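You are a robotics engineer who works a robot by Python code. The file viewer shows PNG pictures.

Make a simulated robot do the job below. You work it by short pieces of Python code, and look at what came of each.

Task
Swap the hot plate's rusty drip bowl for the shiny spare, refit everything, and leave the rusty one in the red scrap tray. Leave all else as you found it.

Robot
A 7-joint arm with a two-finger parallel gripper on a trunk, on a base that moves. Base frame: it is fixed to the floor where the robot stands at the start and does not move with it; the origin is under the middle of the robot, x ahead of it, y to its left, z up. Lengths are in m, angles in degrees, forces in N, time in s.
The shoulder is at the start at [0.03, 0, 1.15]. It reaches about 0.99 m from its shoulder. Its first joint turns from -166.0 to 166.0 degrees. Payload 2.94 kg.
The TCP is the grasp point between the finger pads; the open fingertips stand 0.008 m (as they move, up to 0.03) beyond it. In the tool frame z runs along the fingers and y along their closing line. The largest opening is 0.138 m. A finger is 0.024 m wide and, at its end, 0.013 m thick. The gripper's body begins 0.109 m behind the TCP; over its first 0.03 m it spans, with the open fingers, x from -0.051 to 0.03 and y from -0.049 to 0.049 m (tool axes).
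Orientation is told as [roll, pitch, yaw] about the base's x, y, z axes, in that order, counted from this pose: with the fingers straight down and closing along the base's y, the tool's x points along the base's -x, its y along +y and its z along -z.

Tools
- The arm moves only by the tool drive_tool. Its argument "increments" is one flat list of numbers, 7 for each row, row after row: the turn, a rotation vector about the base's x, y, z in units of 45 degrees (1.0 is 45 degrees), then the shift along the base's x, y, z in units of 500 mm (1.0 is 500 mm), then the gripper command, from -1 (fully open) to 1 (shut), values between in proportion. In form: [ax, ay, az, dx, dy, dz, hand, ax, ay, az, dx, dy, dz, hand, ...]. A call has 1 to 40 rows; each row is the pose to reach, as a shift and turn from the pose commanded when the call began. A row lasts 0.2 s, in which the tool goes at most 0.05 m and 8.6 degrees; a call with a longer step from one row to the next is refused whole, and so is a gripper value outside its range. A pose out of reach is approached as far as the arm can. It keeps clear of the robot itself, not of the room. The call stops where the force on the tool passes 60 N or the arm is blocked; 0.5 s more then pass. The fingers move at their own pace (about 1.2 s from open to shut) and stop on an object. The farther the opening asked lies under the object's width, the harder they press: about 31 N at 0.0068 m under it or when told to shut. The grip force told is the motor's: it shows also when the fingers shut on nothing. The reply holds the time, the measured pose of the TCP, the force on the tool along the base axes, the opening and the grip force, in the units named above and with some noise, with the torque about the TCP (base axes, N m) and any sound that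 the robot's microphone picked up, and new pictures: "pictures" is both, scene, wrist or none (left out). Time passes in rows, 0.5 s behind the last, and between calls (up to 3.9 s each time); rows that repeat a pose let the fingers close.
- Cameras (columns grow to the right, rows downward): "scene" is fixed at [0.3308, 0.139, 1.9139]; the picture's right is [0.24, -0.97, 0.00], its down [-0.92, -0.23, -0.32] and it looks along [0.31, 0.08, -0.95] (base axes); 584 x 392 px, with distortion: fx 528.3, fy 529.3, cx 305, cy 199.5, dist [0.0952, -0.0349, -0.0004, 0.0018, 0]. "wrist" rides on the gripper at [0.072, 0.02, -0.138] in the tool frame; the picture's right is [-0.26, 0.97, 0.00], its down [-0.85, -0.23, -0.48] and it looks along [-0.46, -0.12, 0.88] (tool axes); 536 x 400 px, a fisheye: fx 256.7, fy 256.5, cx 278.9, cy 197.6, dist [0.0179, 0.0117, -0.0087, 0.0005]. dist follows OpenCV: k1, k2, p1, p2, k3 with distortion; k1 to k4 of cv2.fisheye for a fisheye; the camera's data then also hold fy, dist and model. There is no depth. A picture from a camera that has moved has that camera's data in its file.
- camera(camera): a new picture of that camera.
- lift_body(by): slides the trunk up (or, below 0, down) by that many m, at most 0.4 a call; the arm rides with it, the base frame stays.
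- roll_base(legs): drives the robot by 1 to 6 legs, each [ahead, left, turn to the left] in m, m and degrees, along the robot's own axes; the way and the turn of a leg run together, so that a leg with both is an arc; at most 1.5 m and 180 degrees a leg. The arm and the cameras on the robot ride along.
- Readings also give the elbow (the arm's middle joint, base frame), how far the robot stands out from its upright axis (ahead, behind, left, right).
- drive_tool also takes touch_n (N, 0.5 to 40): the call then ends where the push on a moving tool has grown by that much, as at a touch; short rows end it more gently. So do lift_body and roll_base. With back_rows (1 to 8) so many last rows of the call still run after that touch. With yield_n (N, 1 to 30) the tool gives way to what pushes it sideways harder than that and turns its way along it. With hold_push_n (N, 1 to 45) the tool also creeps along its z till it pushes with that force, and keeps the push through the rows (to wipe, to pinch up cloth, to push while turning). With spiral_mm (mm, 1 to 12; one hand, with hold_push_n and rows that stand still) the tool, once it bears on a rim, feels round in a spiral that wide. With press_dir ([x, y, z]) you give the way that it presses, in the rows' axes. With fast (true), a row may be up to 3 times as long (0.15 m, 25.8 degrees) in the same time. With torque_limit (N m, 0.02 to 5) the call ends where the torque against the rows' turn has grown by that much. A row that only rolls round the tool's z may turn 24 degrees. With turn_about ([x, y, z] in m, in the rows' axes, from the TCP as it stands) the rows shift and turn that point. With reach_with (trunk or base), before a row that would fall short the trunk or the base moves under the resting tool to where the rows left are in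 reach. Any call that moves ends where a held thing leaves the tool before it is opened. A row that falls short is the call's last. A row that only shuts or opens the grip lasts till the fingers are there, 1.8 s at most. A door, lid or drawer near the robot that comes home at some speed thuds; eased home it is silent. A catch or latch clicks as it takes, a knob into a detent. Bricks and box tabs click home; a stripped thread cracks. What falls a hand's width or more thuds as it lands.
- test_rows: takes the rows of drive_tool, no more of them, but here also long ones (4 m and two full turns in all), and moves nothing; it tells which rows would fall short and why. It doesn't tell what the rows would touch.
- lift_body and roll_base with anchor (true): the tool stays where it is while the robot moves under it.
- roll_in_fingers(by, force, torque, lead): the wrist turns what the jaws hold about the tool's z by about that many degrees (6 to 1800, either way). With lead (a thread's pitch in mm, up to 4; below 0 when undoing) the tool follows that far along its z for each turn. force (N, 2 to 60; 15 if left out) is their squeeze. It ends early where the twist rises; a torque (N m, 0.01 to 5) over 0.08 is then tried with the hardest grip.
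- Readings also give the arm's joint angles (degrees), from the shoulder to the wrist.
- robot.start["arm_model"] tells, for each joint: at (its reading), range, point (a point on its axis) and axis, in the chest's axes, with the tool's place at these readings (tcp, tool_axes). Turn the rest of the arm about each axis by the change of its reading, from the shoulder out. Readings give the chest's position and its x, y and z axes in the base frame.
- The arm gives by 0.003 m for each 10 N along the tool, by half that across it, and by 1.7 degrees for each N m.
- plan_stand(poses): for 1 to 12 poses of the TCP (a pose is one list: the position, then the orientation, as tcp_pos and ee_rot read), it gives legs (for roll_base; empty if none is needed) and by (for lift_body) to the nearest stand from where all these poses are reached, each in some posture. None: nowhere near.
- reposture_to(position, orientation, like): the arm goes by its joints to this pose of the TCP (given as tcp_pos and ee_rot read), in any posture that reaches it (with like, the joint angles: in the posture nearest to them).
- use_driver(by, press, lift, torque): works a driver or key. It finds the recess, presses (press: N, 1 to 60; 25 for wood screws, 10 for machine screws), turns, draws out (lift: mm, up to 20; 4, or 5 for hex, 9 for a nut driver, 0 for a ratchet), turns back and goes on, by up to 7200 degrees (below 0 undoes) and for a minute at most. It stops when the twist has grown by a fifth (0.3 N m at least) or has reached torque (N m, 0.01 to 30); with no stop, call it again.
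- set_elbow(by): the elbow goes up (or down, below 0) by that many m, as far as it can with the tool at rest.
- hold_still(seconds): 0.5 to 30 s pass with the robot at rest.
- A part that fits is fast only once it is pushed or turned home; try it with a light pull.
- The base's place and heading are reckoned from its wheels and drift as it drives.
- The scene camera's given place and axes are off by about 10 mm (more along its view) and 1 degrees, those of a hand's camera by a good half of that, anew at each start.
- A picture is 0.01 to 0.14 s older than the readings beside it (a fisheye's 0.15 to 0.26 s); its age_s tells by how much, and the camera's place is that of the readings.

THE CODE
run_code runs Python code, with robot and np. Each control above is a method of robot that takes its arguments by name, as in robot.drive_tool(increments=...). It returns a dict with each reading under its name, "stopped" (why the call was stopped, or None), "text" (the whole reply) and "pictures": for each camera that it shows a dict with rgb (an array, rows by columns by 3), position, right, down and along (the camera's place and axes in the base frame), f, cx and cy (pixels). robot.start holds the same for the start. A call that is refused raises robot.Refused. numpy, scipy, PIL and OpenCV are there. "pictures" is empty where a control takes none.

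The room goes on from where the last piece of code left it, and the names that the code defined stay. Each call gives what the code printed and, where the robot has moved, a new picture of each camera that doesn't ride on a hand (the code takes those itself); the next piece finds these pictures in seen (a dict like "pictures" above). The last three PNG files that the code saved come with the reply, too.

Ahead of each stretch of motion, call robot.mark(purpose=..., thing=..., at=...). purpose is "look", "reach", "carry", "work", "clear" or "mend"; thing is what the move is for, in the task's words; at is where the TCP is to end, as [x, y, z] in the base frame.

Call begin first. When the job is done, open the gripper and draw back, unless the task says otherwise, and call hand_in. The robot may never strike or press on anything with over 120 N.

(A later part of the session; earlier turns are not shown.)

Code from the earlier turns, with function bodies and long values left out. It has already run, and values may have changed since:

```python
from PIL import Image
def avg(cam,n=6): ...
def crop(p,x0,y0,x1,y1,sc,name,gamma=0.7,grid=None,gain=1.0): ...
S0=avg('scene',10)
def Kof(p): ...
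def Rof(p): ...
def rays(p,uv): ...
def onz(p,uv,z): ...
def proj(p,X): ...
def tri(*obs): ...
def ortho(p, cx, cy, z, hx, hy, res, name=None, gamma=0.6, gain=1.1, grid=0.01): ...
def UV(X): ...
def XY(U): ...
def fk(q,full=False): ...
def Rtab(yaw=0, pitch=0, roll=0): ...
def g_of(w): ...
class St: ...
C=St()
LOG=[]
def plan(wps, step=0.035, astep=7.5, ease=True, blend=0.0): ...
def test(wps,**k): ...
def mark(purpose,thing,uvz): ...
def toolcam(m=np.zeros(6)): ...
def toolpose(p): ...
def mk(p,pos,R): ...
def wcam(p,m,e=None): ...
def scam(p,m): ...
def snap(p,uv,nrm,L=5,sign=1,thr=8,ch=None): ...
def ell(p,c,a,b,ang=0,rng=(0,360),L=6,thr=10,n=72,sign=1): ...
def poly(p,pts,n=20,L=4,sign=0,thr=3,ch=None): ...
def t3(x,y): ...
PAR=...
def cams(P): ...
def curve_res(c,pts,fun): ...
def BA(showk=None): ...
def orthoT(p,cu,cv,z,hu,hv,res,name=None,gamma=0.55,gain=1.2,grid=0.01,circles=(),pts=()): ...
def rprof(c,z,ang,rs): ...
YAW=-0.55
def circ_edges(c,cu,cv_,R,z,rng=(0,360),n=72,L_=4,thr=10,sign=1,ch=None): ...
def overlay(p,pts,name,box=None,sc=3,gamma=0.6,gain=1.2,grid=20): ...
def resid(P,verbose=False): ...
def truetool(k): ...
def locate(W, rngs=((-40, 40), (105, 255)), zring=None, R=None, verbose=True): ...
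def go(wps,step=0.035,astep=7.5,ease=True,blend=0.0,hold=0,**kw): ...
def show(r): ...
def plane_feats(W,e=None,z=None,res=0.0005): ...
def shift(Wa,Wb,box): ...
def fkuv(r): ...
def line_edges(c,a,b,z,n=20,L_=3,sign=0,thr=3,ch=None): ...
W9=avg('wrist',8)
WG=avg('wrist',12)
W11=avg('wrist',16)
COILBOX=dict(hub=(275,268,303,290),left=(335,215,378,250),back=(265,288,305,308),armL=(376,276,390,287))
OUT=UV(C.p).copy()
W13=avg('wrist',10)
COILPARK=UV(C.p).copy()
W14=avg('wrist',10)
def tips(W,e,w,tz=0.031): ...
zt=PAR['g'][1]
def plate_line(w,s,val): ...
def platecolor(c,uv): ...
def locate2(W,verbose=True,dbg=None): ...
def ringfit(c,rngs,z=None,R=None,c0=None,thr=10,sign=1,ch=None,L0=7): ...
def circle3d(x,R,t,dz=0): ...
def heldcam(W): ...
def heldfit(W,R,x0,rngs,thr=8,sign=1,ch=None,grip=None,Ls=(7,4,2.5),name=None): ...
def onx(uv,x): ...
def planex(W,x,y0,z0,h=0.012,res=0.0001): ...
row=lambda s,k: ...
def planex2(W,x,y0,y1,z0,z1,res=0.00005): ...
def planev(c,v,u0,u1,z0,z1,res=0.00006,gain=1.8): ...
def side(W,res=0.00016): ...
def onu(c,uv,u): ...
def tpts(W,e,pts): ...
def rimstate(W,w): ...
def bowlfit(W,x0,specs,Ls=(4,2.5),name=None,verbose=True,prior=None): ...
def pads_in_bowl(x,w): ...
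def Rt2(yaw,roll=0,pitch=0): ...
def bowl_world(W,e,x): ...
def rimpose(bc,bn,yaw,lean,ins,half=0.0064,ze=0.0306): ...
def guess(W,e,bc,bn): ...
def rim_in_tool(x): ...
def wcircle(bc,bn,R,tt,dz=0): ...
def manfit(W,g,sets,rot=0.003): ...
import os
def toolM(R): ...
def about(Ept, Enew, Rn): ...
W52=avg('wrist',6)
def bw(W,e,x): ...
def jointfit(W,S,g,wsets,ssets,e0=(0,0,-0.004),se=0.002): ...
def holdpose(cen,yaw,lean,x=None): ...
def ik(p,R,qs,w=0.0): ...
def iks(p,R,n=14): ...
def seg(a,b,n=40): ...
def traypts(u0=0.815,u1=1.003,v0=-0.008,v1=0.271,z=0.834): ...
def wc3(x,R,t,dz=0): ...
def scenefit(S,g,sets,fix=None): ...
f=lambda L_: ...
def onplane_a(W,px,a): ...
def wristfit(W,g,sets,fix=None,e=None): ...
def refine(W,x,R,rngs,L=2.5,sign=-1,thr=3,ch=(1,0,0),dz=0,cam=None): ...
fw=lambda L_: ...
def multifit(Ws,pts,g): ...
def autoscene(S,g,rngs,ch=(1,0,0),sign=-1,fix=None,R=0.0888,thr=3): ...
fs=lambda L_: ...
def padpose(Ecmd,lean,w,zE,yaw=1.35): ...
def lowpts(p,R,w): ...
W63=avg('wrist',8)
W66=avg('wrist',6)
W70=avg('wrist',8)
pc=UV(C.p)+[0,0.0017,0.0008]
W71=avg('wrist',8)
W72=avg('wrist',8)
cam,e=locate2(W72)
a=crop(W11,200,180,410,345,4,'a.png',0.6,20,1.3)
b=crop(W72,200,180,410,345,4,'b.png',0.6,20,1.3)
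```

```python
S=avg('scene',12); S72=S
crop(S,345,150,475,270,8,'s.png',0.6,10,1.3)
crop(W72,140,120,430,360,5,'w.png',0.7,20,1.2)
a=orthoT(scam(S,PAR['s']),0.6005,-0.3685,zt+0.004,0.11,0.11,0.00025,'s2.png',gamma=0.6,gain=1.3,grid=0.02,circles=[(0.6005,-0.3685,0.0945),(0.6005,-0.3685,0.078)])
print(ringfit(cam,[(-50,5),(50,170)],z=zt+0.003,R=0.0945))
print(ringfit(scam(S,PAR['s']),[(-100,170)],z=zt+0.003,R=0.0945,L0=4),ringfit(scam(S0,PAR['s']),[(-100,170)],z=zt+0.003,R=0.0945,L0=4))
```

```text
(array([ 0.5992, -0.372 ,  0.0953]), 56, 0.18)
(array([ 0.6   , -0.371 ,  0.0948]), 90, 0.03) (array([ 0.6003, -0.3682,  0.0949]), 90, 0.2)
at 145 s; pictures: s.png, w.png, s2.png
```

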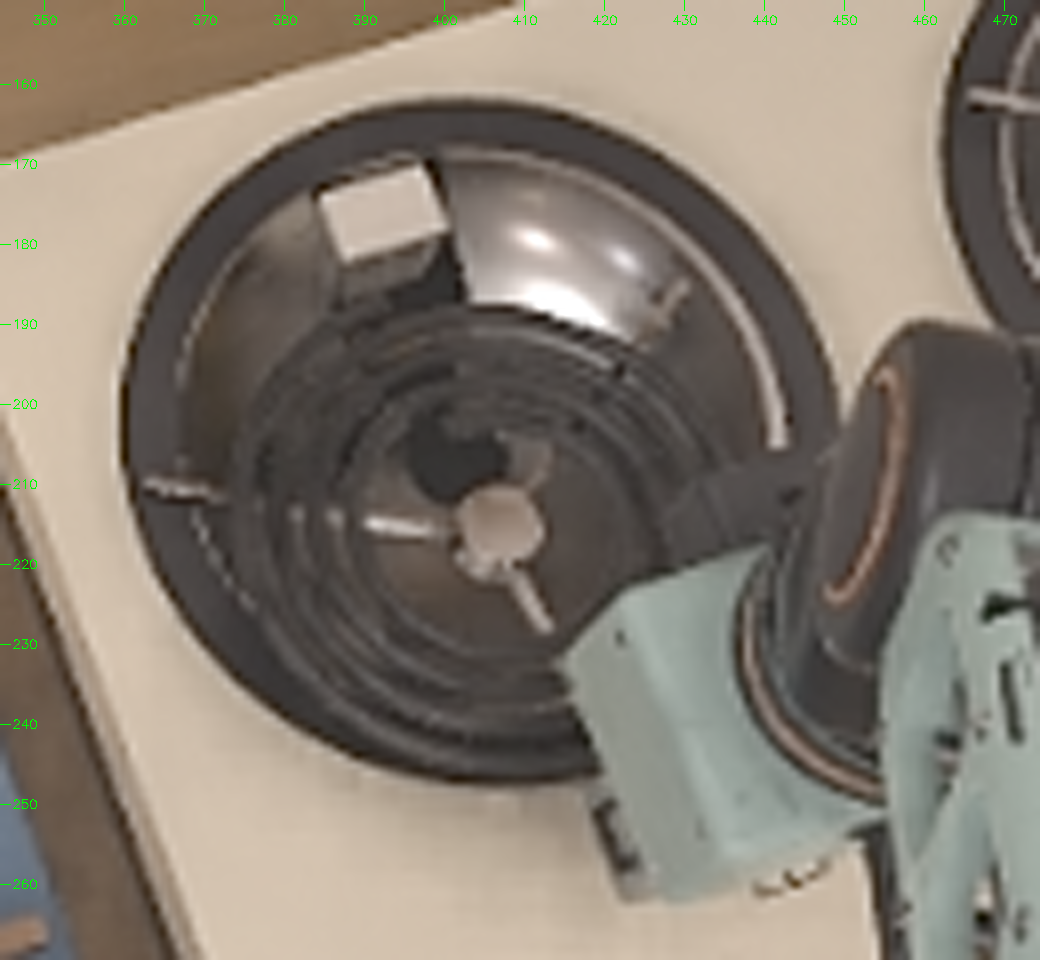

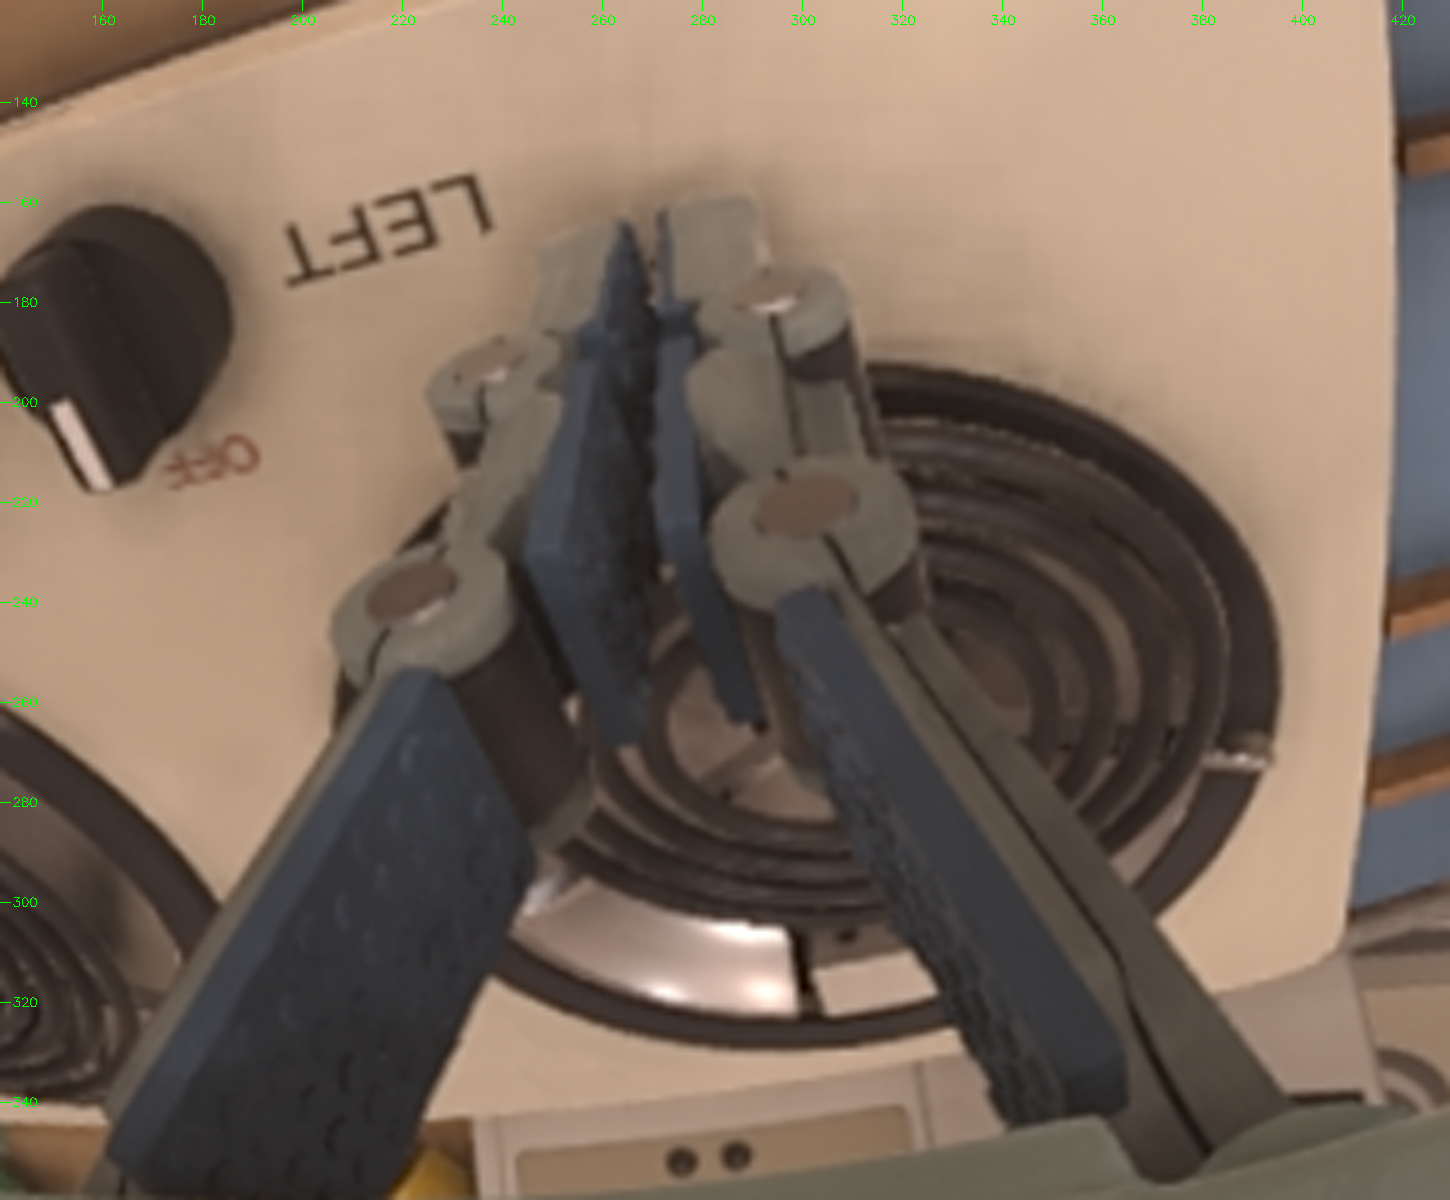

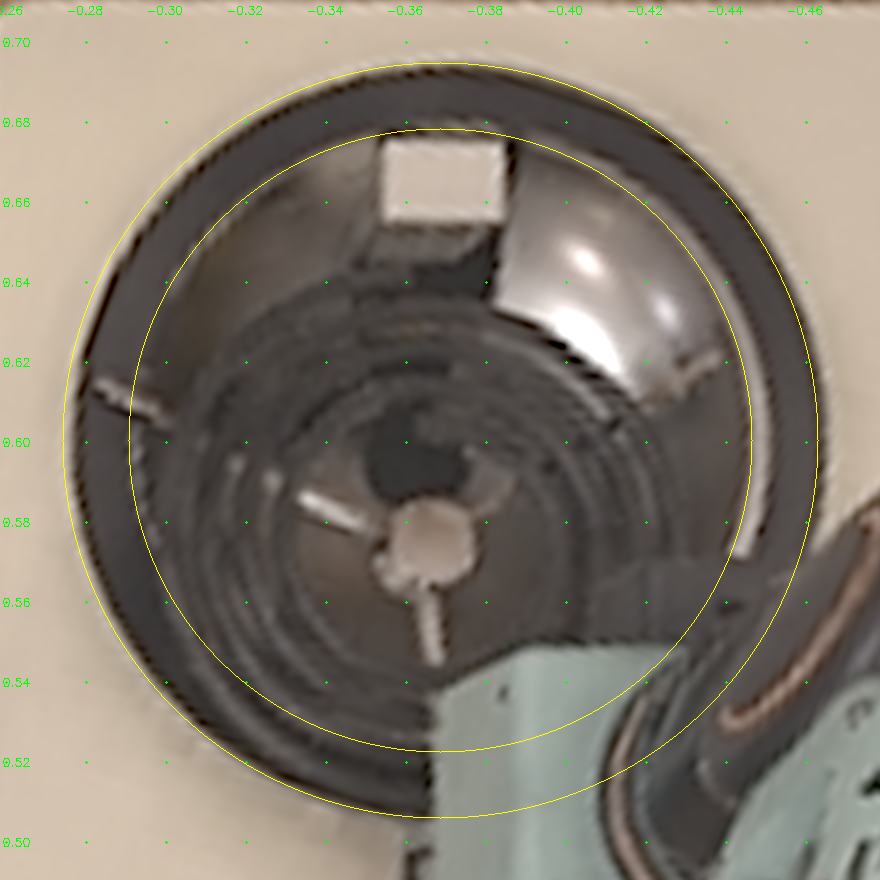

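```python
sc_=scam(S72,PAR['s'])
def tri2(c1,p1,c2,p2):
    A=np.zeros((3,3)); b=np.zeros(3); 
    for c,p in((c1,p1),(c2,p2)):
        d=rays(c,np.array([p],float))[0]; d/=np.linalg.norm(d); Pm=np.eye(3)-np.outer(d,d); A+=Pm; b+=Pm@c['position']
    X=np.linalg.solve(A,b); return UV(X),(proj(c1,X)[0]-p1).round(1),(proj(c2,X)[0]-p2).round(1)
fs=lambda a,b:(345+a/8-.5,150+b/8-.5); fw=lambda a,b:(140+a/5-.5,120+b/5-.5)
print('L',tri2(cam,fw(1270,760),sc_,fs(143,484)))
print('R',tri2(cam,fw(524,912),sc_,fs(684,284)))
# reference: seated, W9/W14 & S0
c9,e9=locate2(W9); s0=scam(S0,PAR['s'])
print('seated L',UV(onz(locate2(WG)[0],(390.5,283.5),0.876)),'R',UV(onz(c9,(234.5,311.5),0.876)),'front',UV(onz(c9,(272,174),0.876)))
crop(S0,345,150,475,270,8,'s.png',0.6,10,1.3)
a=crop(W70,250,150,310,220,10,'a.png',0.6,10,1.3); b=crop(W9,250,150,310,220,10,'b.png',0.6,10,1.3);c_=crop(W72,250,150,310,220,10,'b.png',0.6,10,1.3)
Image.fromarray(np.hstack([a,b,c_])).save('w.png'); os.remove('a.png'); os.remove('b.png')
crop(W63,370,110,536,290,6,'w2.png',0.6,10,1.4)
```

```text
L (array([ 0.6138, -0.2812,  0.8752]), array([ 0.1, -0.1]), array([ 0. , -0.1]))
R (array([ 0.6219, -0.4391,  0.8676]), array([ 0.9, -0.2]), array([ 0.5, -0.1]))
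true tcp [ 0.5137 -0.3693  0.9029] rot err [ 0.12 -0.05 -0.01] med 0.21 [('back', 26), ('left', 40)] 46 2
true tcp [ 0.5137 -0.368   0.9024] rot err [ 0.03 -0.08 -0.01] med 0.29 [('back', 26), ('left', 40)] 49 2
seated L [ 0.6499 -0.2891  0.876 ] R [ 0.6447 -0.4486  0.876 ] front [ 0.5105 -0.3688  0.876 ]
at 145 s; pictures: s.png, w.png, w2.png
```

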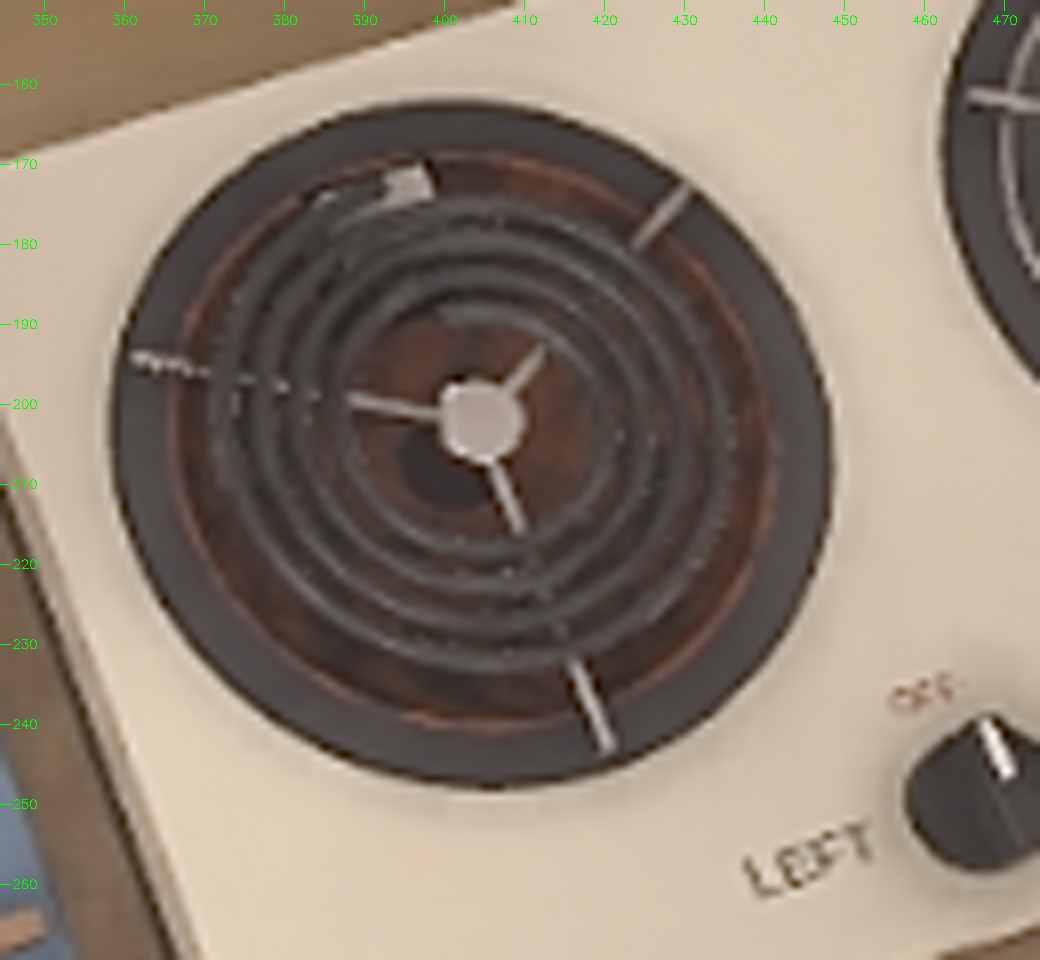

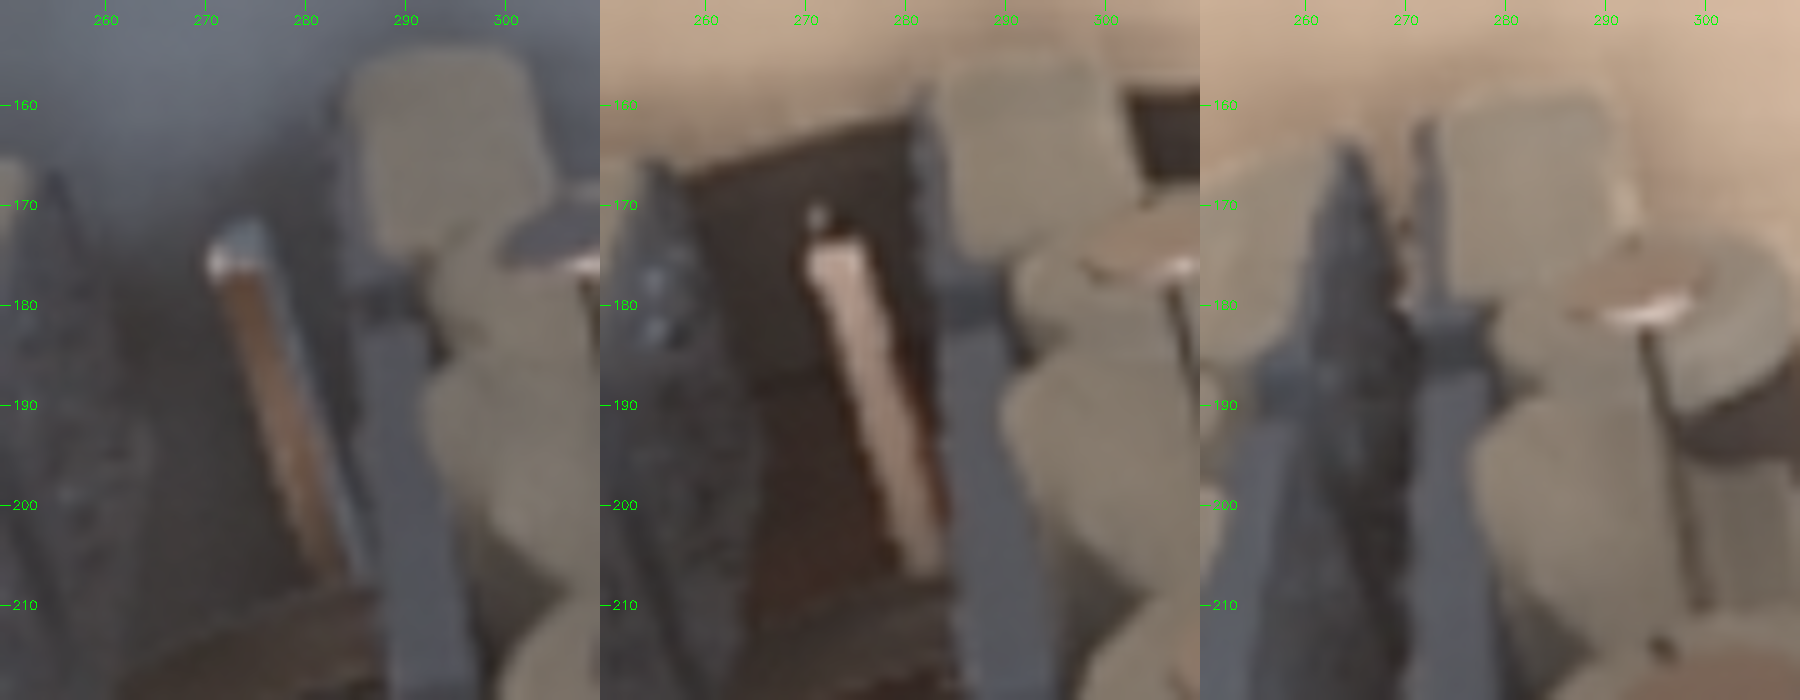

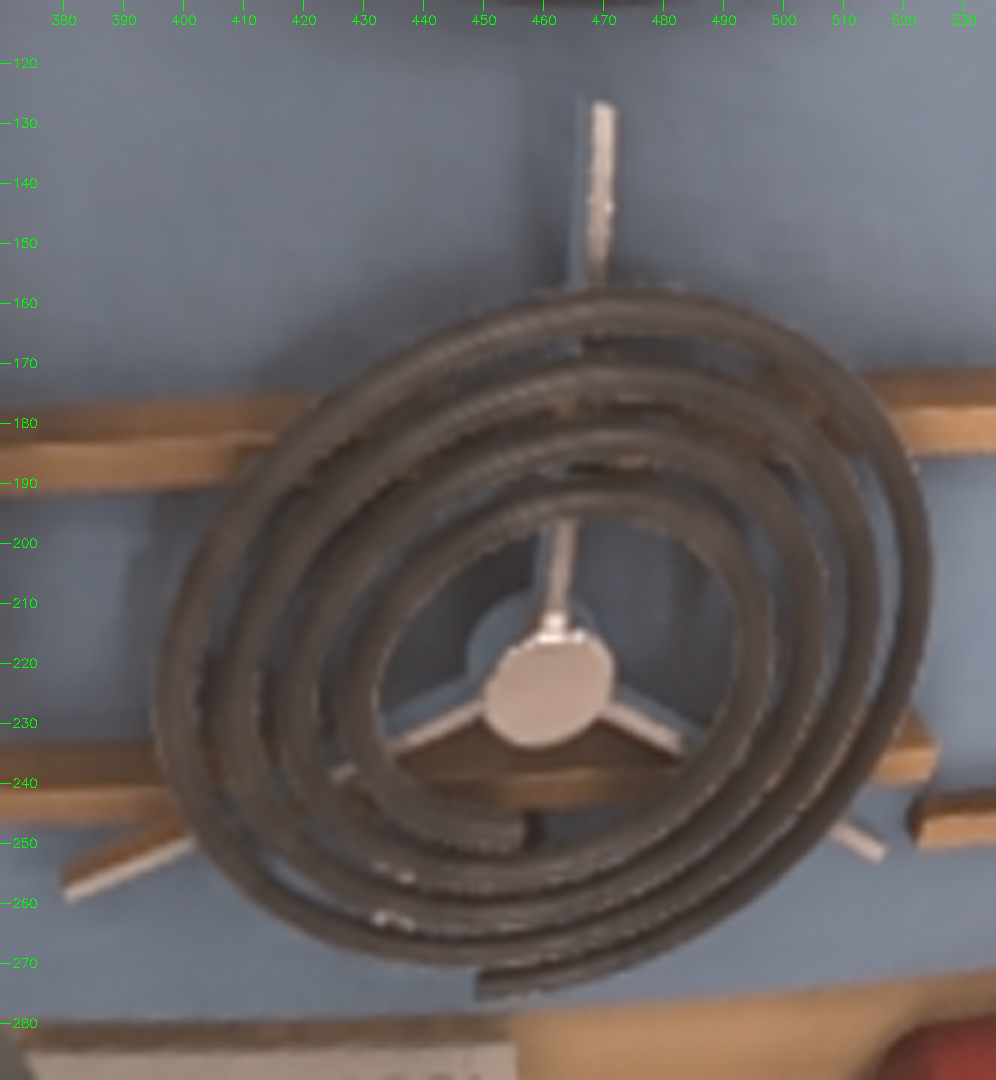

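```python
for r_ in LOG:
    if r_['width']<0.0045 and r_['grasp_force']>20 and r_['time_s']<50: print(round(r_['time_s'],1),UV(r_['tcp_pos']),UV(r_['wrist_force']).round(1),UV(r_['wrist_torque']).round(2),r_['width'],r_.get('mean force'))
G0=UV(C.p)+toolM(C.R)@[-0.004,0,0.027]
Ra=Rtab(YAW,-1.5); Rb=Rtab(YAW,-7)
pa=about(G0,G0+[-0.0005,0.005,0],Ra); pb=about(G0,G0+[0,0.005,0.001],Rb)
mark('mend','heating coil',pb)
r=go([(pa,Ra,None),(pb,Rb,None)],step=0.004,astep=2.5,hold=3)
W73=avg('wrist',8); S=avg('scene',10); S73=S
cam,e=locate2(W73)
crop(S,345,150,475,270,8,'s.png',0.6,10,1.3)
crop(W73,140,120,430,360,5,'w.png',0.7,20,1.2)
```

```text
14.1 [ 0.516  -0.3677  0.9028] [-0.2  2.2 -0.5] [ 0.06 -0.   -0.04] 0.0033 [-0.81, 0.98, 0.32]
16.4 [ 0.5048 -0.366   0.9024] [ 0.1 -0.6 -0.3] [-0.01  0.03  0.02] 0.0029 [-0.63, -0.19, 0.22]
18.0 [ 0.4865 -0.3666  0.9021] [0.  0.  0.4] [0.   0.17 0.01] 0.0029 [-0.14, 0.6, -0.44]
21.9 [ 0.6006 -0.1341  0.8639] [ 1.   1.  -2.4] [-0.01  0.17  0.  ] 0.0029 None
23.6 [ 0.6007 -0.1354  0.8507] [-0.1 -0.  -0.8] [-0.02  0.13 -0.02] 0.0029 None
29.8 [ 0.6018 -0.2805  0.9017] [0.3 0.4 1.6] [-0.03  0.02 -0.03] 0.0001 None
31.3 [ 0.6025 -0.2797  0.9154] [-0.5 -0.9  0.8] [ 0.    0.   -0.01] 0.0001 None
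t 146.7 uvz [ 0.4829 -0.3629  0.9115] rot [-0.1, -7.0, 30.7] F [ 0.2 -1.2 -1.2] T [ 0.03  0.07 -0.01] w 0.0029 gf 28.0
   q [74.6, 41.6, 30.6, 99.4, -22.5, 40.6, -34.1] chest z 1.1511
   >> mean force: [-0.13, -0.24, -1.11]
   cmd [ 0.482  -0.3614  0.9129]
true tcp [ 0.4801 -0.3651  0.9115] rot err [ 0.19 -0.01  0.06] med 0.31 [('back', 23), ('left', 40)] 45 2
at 147 s; pictures: scene, s.png, w.png
```

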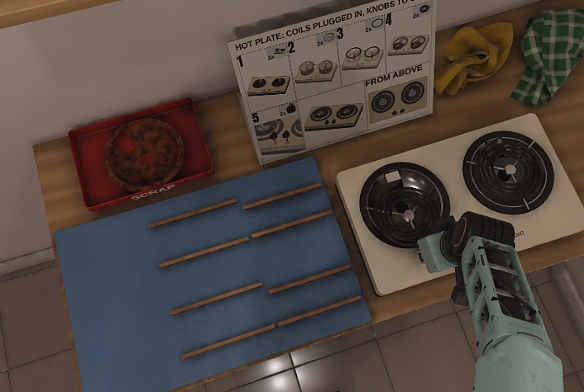

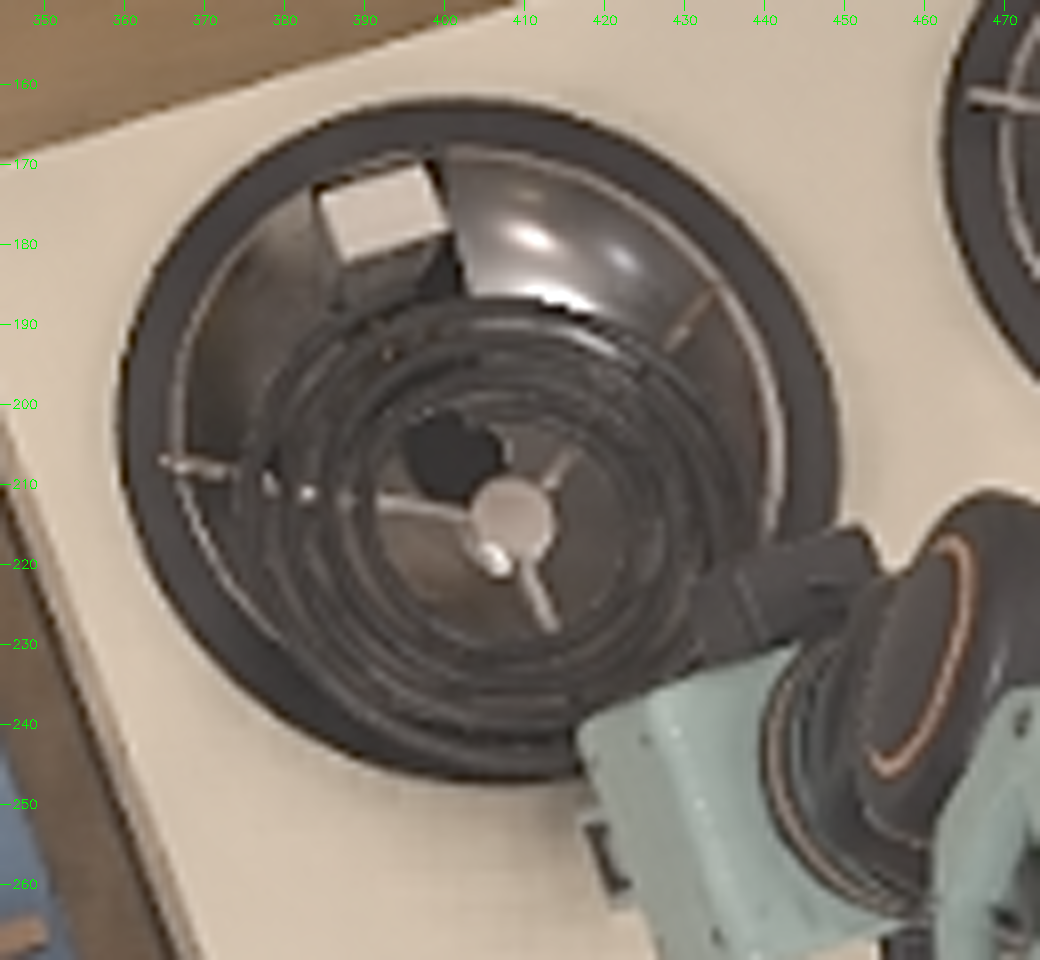

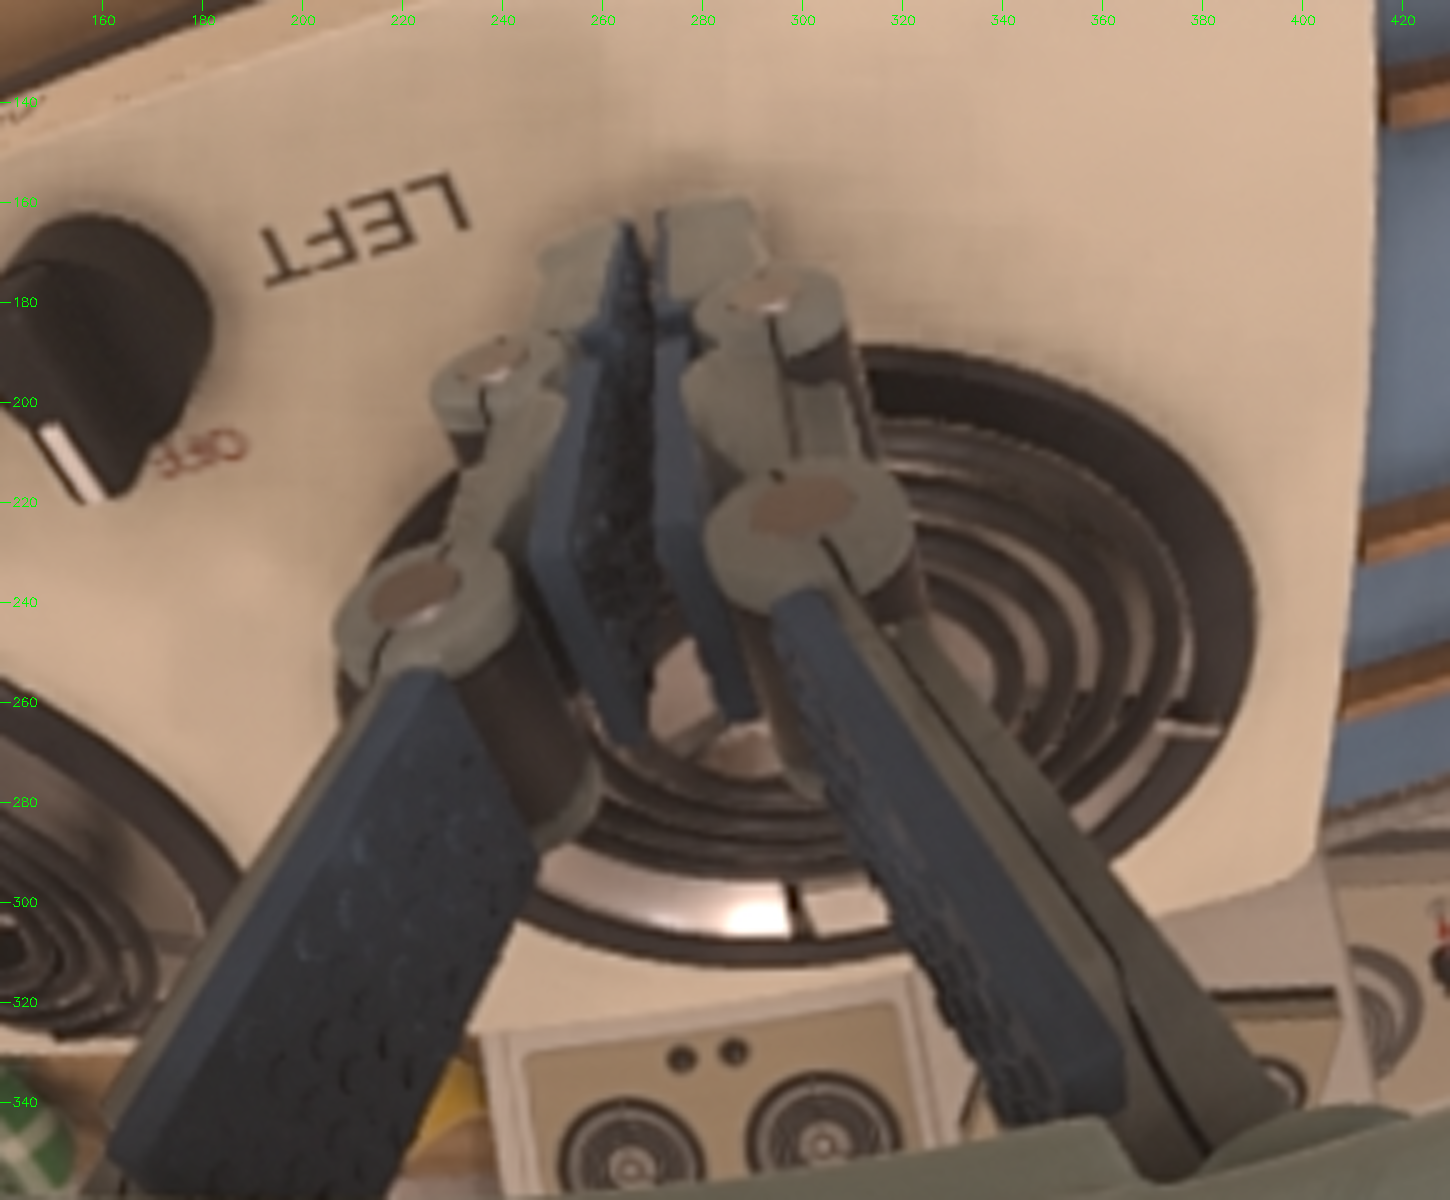

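```python
sc_=scam(S73,PAR['s'])
print('L',tri2(cam,fw(1221,732),sc_,fs(160,458)))
for z in (0.868,0.872,0.876): print('R',UV(onz(sc_,fs(718,288),z)),'hub',UV(onz(sc_,fs(513,517),z+0.008)))
print('S0 hub',UV(onz(s0,fs(481,418),0.884)),'S0 R',UV(onz(s0,fs(690,186),0.876)),'S0 L',UV(onz(s0,fs(130,356),0.876)),'S0 F',UV(onz(s0,fs(610,752),0.876)))
print(ringfit(scam(S,PAR['s']),[(-100,170)],z=zt+0.003,R=0.0945,L0=4))
rr=[robot.camera(camera='wrist') for _ in range(3)]; print(rr[0].keys()); print(rr[0]['text'][:600])
orthoT(sc_,0.6005,-0.3685,0.875,0.11,0.11,0.00025,'s2.png',gamma=0.6,gain=1.3,grid=0.02,circles=[(0.6005,-0.3685,0.0945)])
crop(W66,190,260,340,360,8,'w.png',0.6,10,1.4)
crop(W52,430,150,536,400,4,'w2.png',0.6,10,1.4)
```

```text
L (array([ 0.6181, -0.2871,  0.8787]), array([ 0.1, -0.1]), array([ 0., -0.]))
R [ 0.6181 -0.446   0.868 ] hub [ 0.5749 -0.3686  0.876 ]
R [ 0.6171 -0.4445  0.872 ] hub [ 0.5741 -0.3674  0.88  ]
R [ 0.6161 -0.4431  0.876 ] hub [ 0.5733 -0.3663  0.884 ]
S0 hub [ 0.6006 -0.3685  0.884 ] S0 R [ 0.6449 -0.4472  0.876 ] S0 L [ 0.6474 -0.29    0.876 ] S0 F [ 0.5095 -0.3685  0.876 ]
(array([ 0.6005, -0.3703,  0.0948]), 90, 0.03)
dict_keys(['stopped', 'text', 'taken', 'pictures'])
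taken
at 147 s; pictures: s2.png, w.png, w2.png
```

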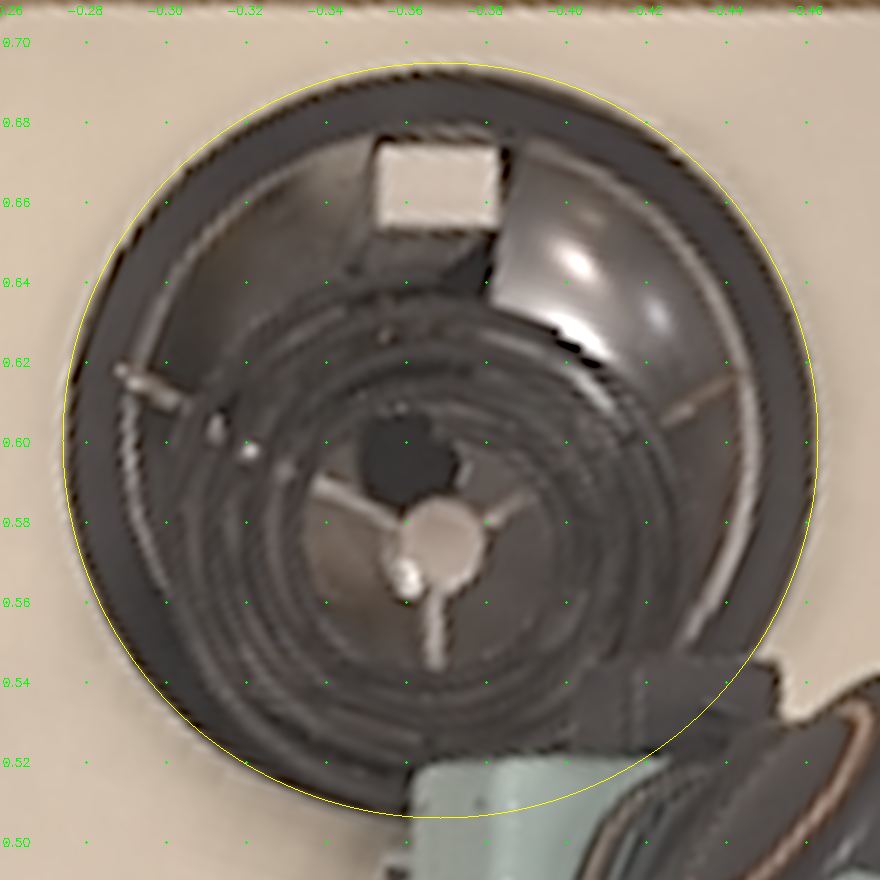

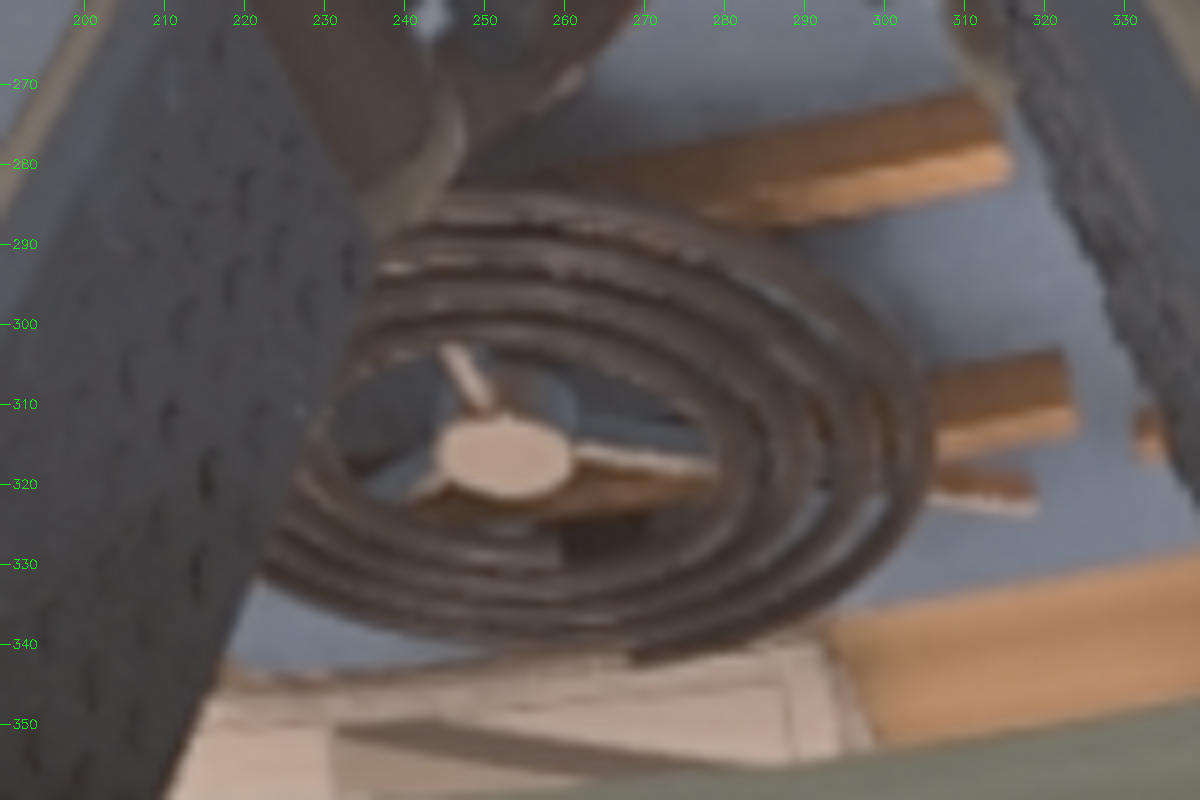

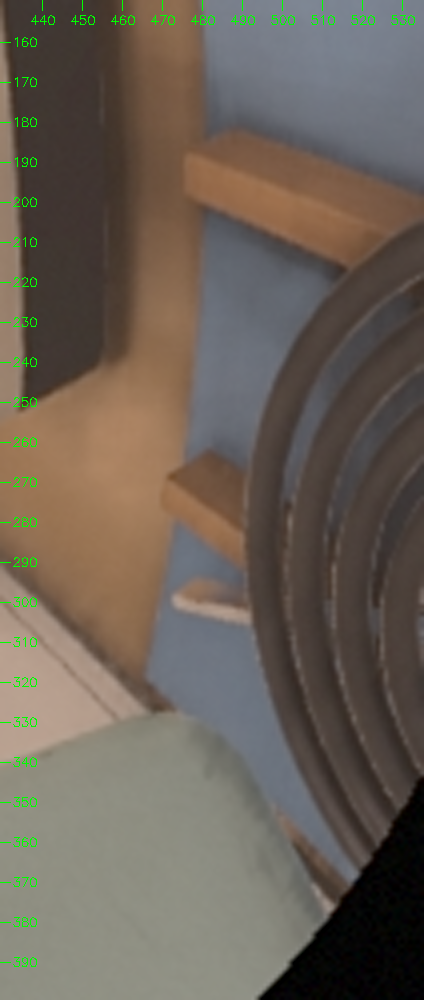

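```python
p1=UV(C.p)+[0,0,-0.0085]
mark('mend','heating coil',p1)
r=go([(p1,None,None)],step=0.003,hold=3,touch_n=14)
W74=avg('wrist',8); S=avg('scene',10); S74=S
cam,e=locate2(W74)
crop(S,345,150,475,270,8,'s.png',0.6,10,1.3)
crop(W74,140,120,430,360,5,'w.png',0.7,20,1.2)
```

```text
t 148.5 uvz [ 0.4817 -0.3619  0.903 ] rot [-0.1, -7.3, 30.8] F [-0.5 -0.8  1.2] T [ 0.01 -0.15 -0.01] w 0.0029 gf 28.4
   q [74.6, 42.2, 30.2, 100.0, -22.7, 39.3, -34.0] chest z 1.1511
   >> mean force: [-0.17, -0.45, 0.79]
   cmd [ 0.482  -0.3614  0.9044]
true tcp [ 0.4796 -0.3642  0.904 ] rot err [ 0.11 -0.03 -0.04] med 0.34 [('back', 22), ('left', 40)] 44 2
at 149 s; pictures: scene, s.png, w.png
```

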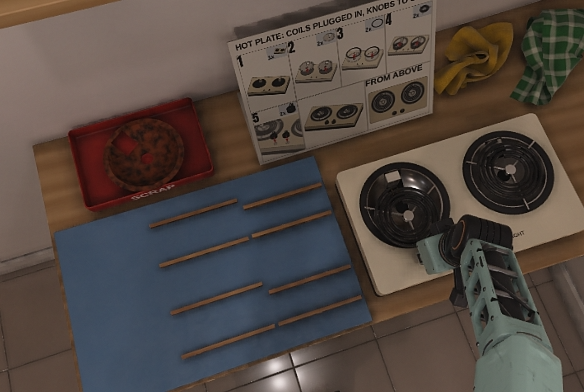

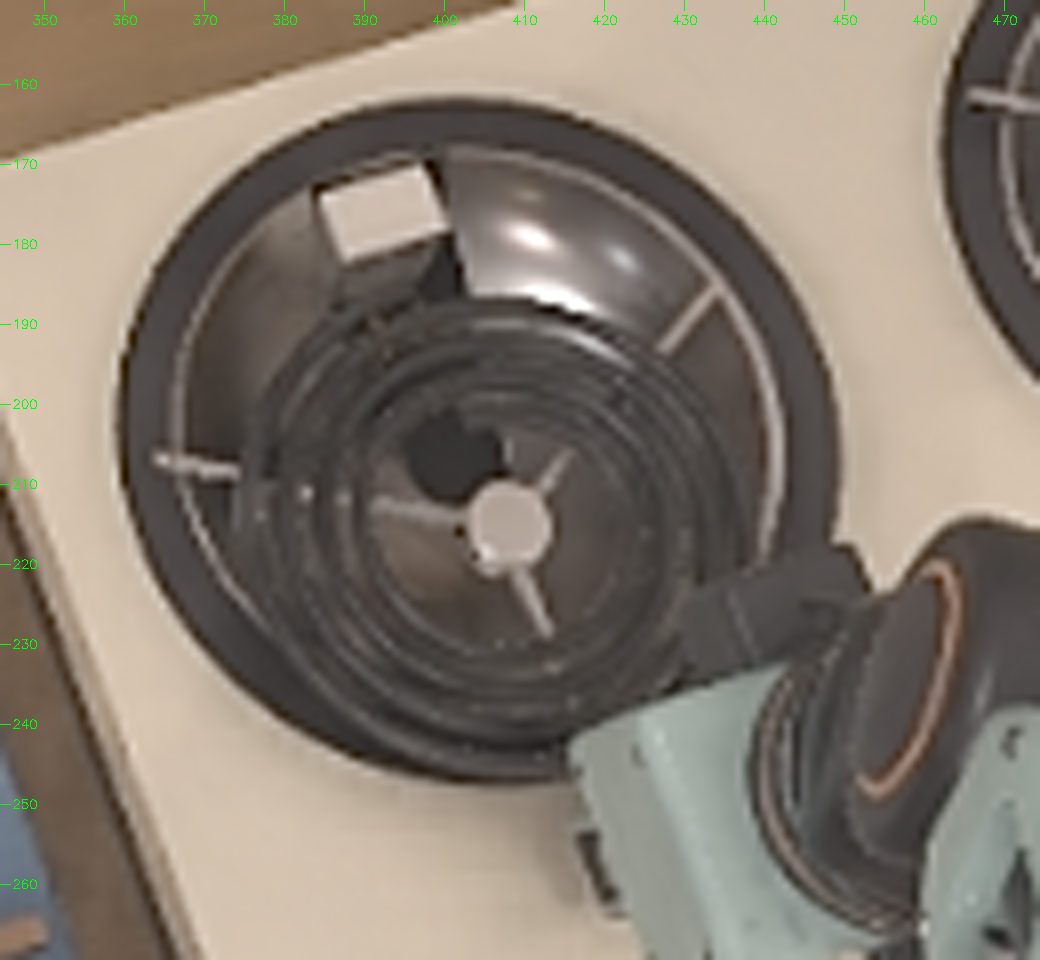

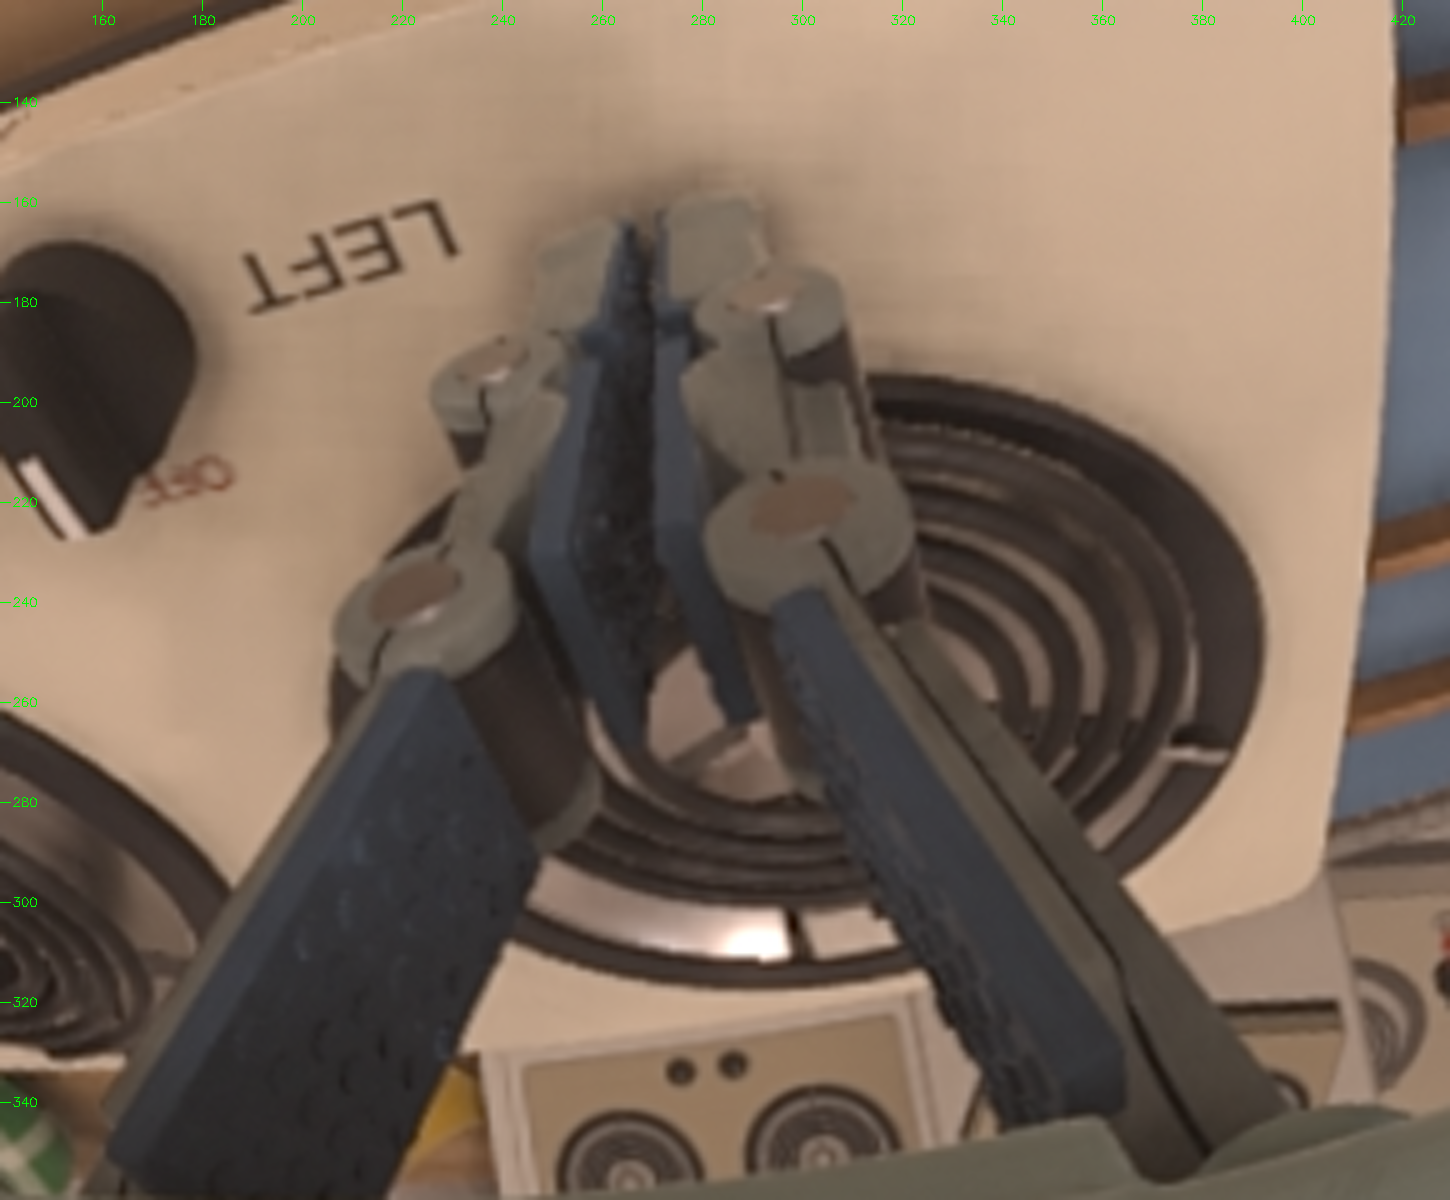

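```python
sc_=scam(S74,PAR['s'])
print('L',tri2(cam,fw(1228,757),sc_,fs(154,458)))
for z in (0.872,0.876): print('R',UV(onz(sc_,fs(718,288),z)))
print('seated L',tri2(locate2(WG,False)[0],(390.5,283.5),s0,fs(130,356)))
p1=UV(C.p)+[0,0,-0.0025]
r=go([(p1,None,None)],step=0.002,hold=4,touch_n=14)
W75=avg('wrist',8); S=avg('scene',10); S75=S
cam,e=locate2(W75)
crop(S,345,150,475,270,8,'s.png',0.6,10,1.3)
crop(W75,140,120,430,360,5,'w.png',0.7,20,1.2)
```

```text
L (array([ 0.6191, -0.2863,  0.8775]), array([ 0.4, -0.3]), array([ 0.2, -0.2]))
R [ 0.6171 -0.4445  0.872 ]
R [ 0.6161 -0.4431  0.876 ]
seated L (array([ 0.647 , -0.2897,  0.8781]), array([ 0.2, -0.2]), array([ 0.1, -0.1]))
t 149.9 uvz [ 0.4815 -0.3619  0.9028] rot [-0.2, -7.4, 30.8] F [-0.6  1.1  5.2] T [ 0.02 -0.13 -0.02] w 0.0029 gf 28.5
   q [74.6, 42.3, 30.2, 100.0, -22.7, 39.2, -34.1] chest z 1.1511
   >> mean force: [-1.28, -0.17, 6.4]
   cmd [ 0.482  -0.3614  0.9019]
true tcp [ 0.4796 -0.3642  0.9039] rot err [ 0.11 -0.04 -0.04] med 0.34 [('back', 24), ('left', 40)] 43 2
at 150 s; pictures: scene, s.png, w.png
```

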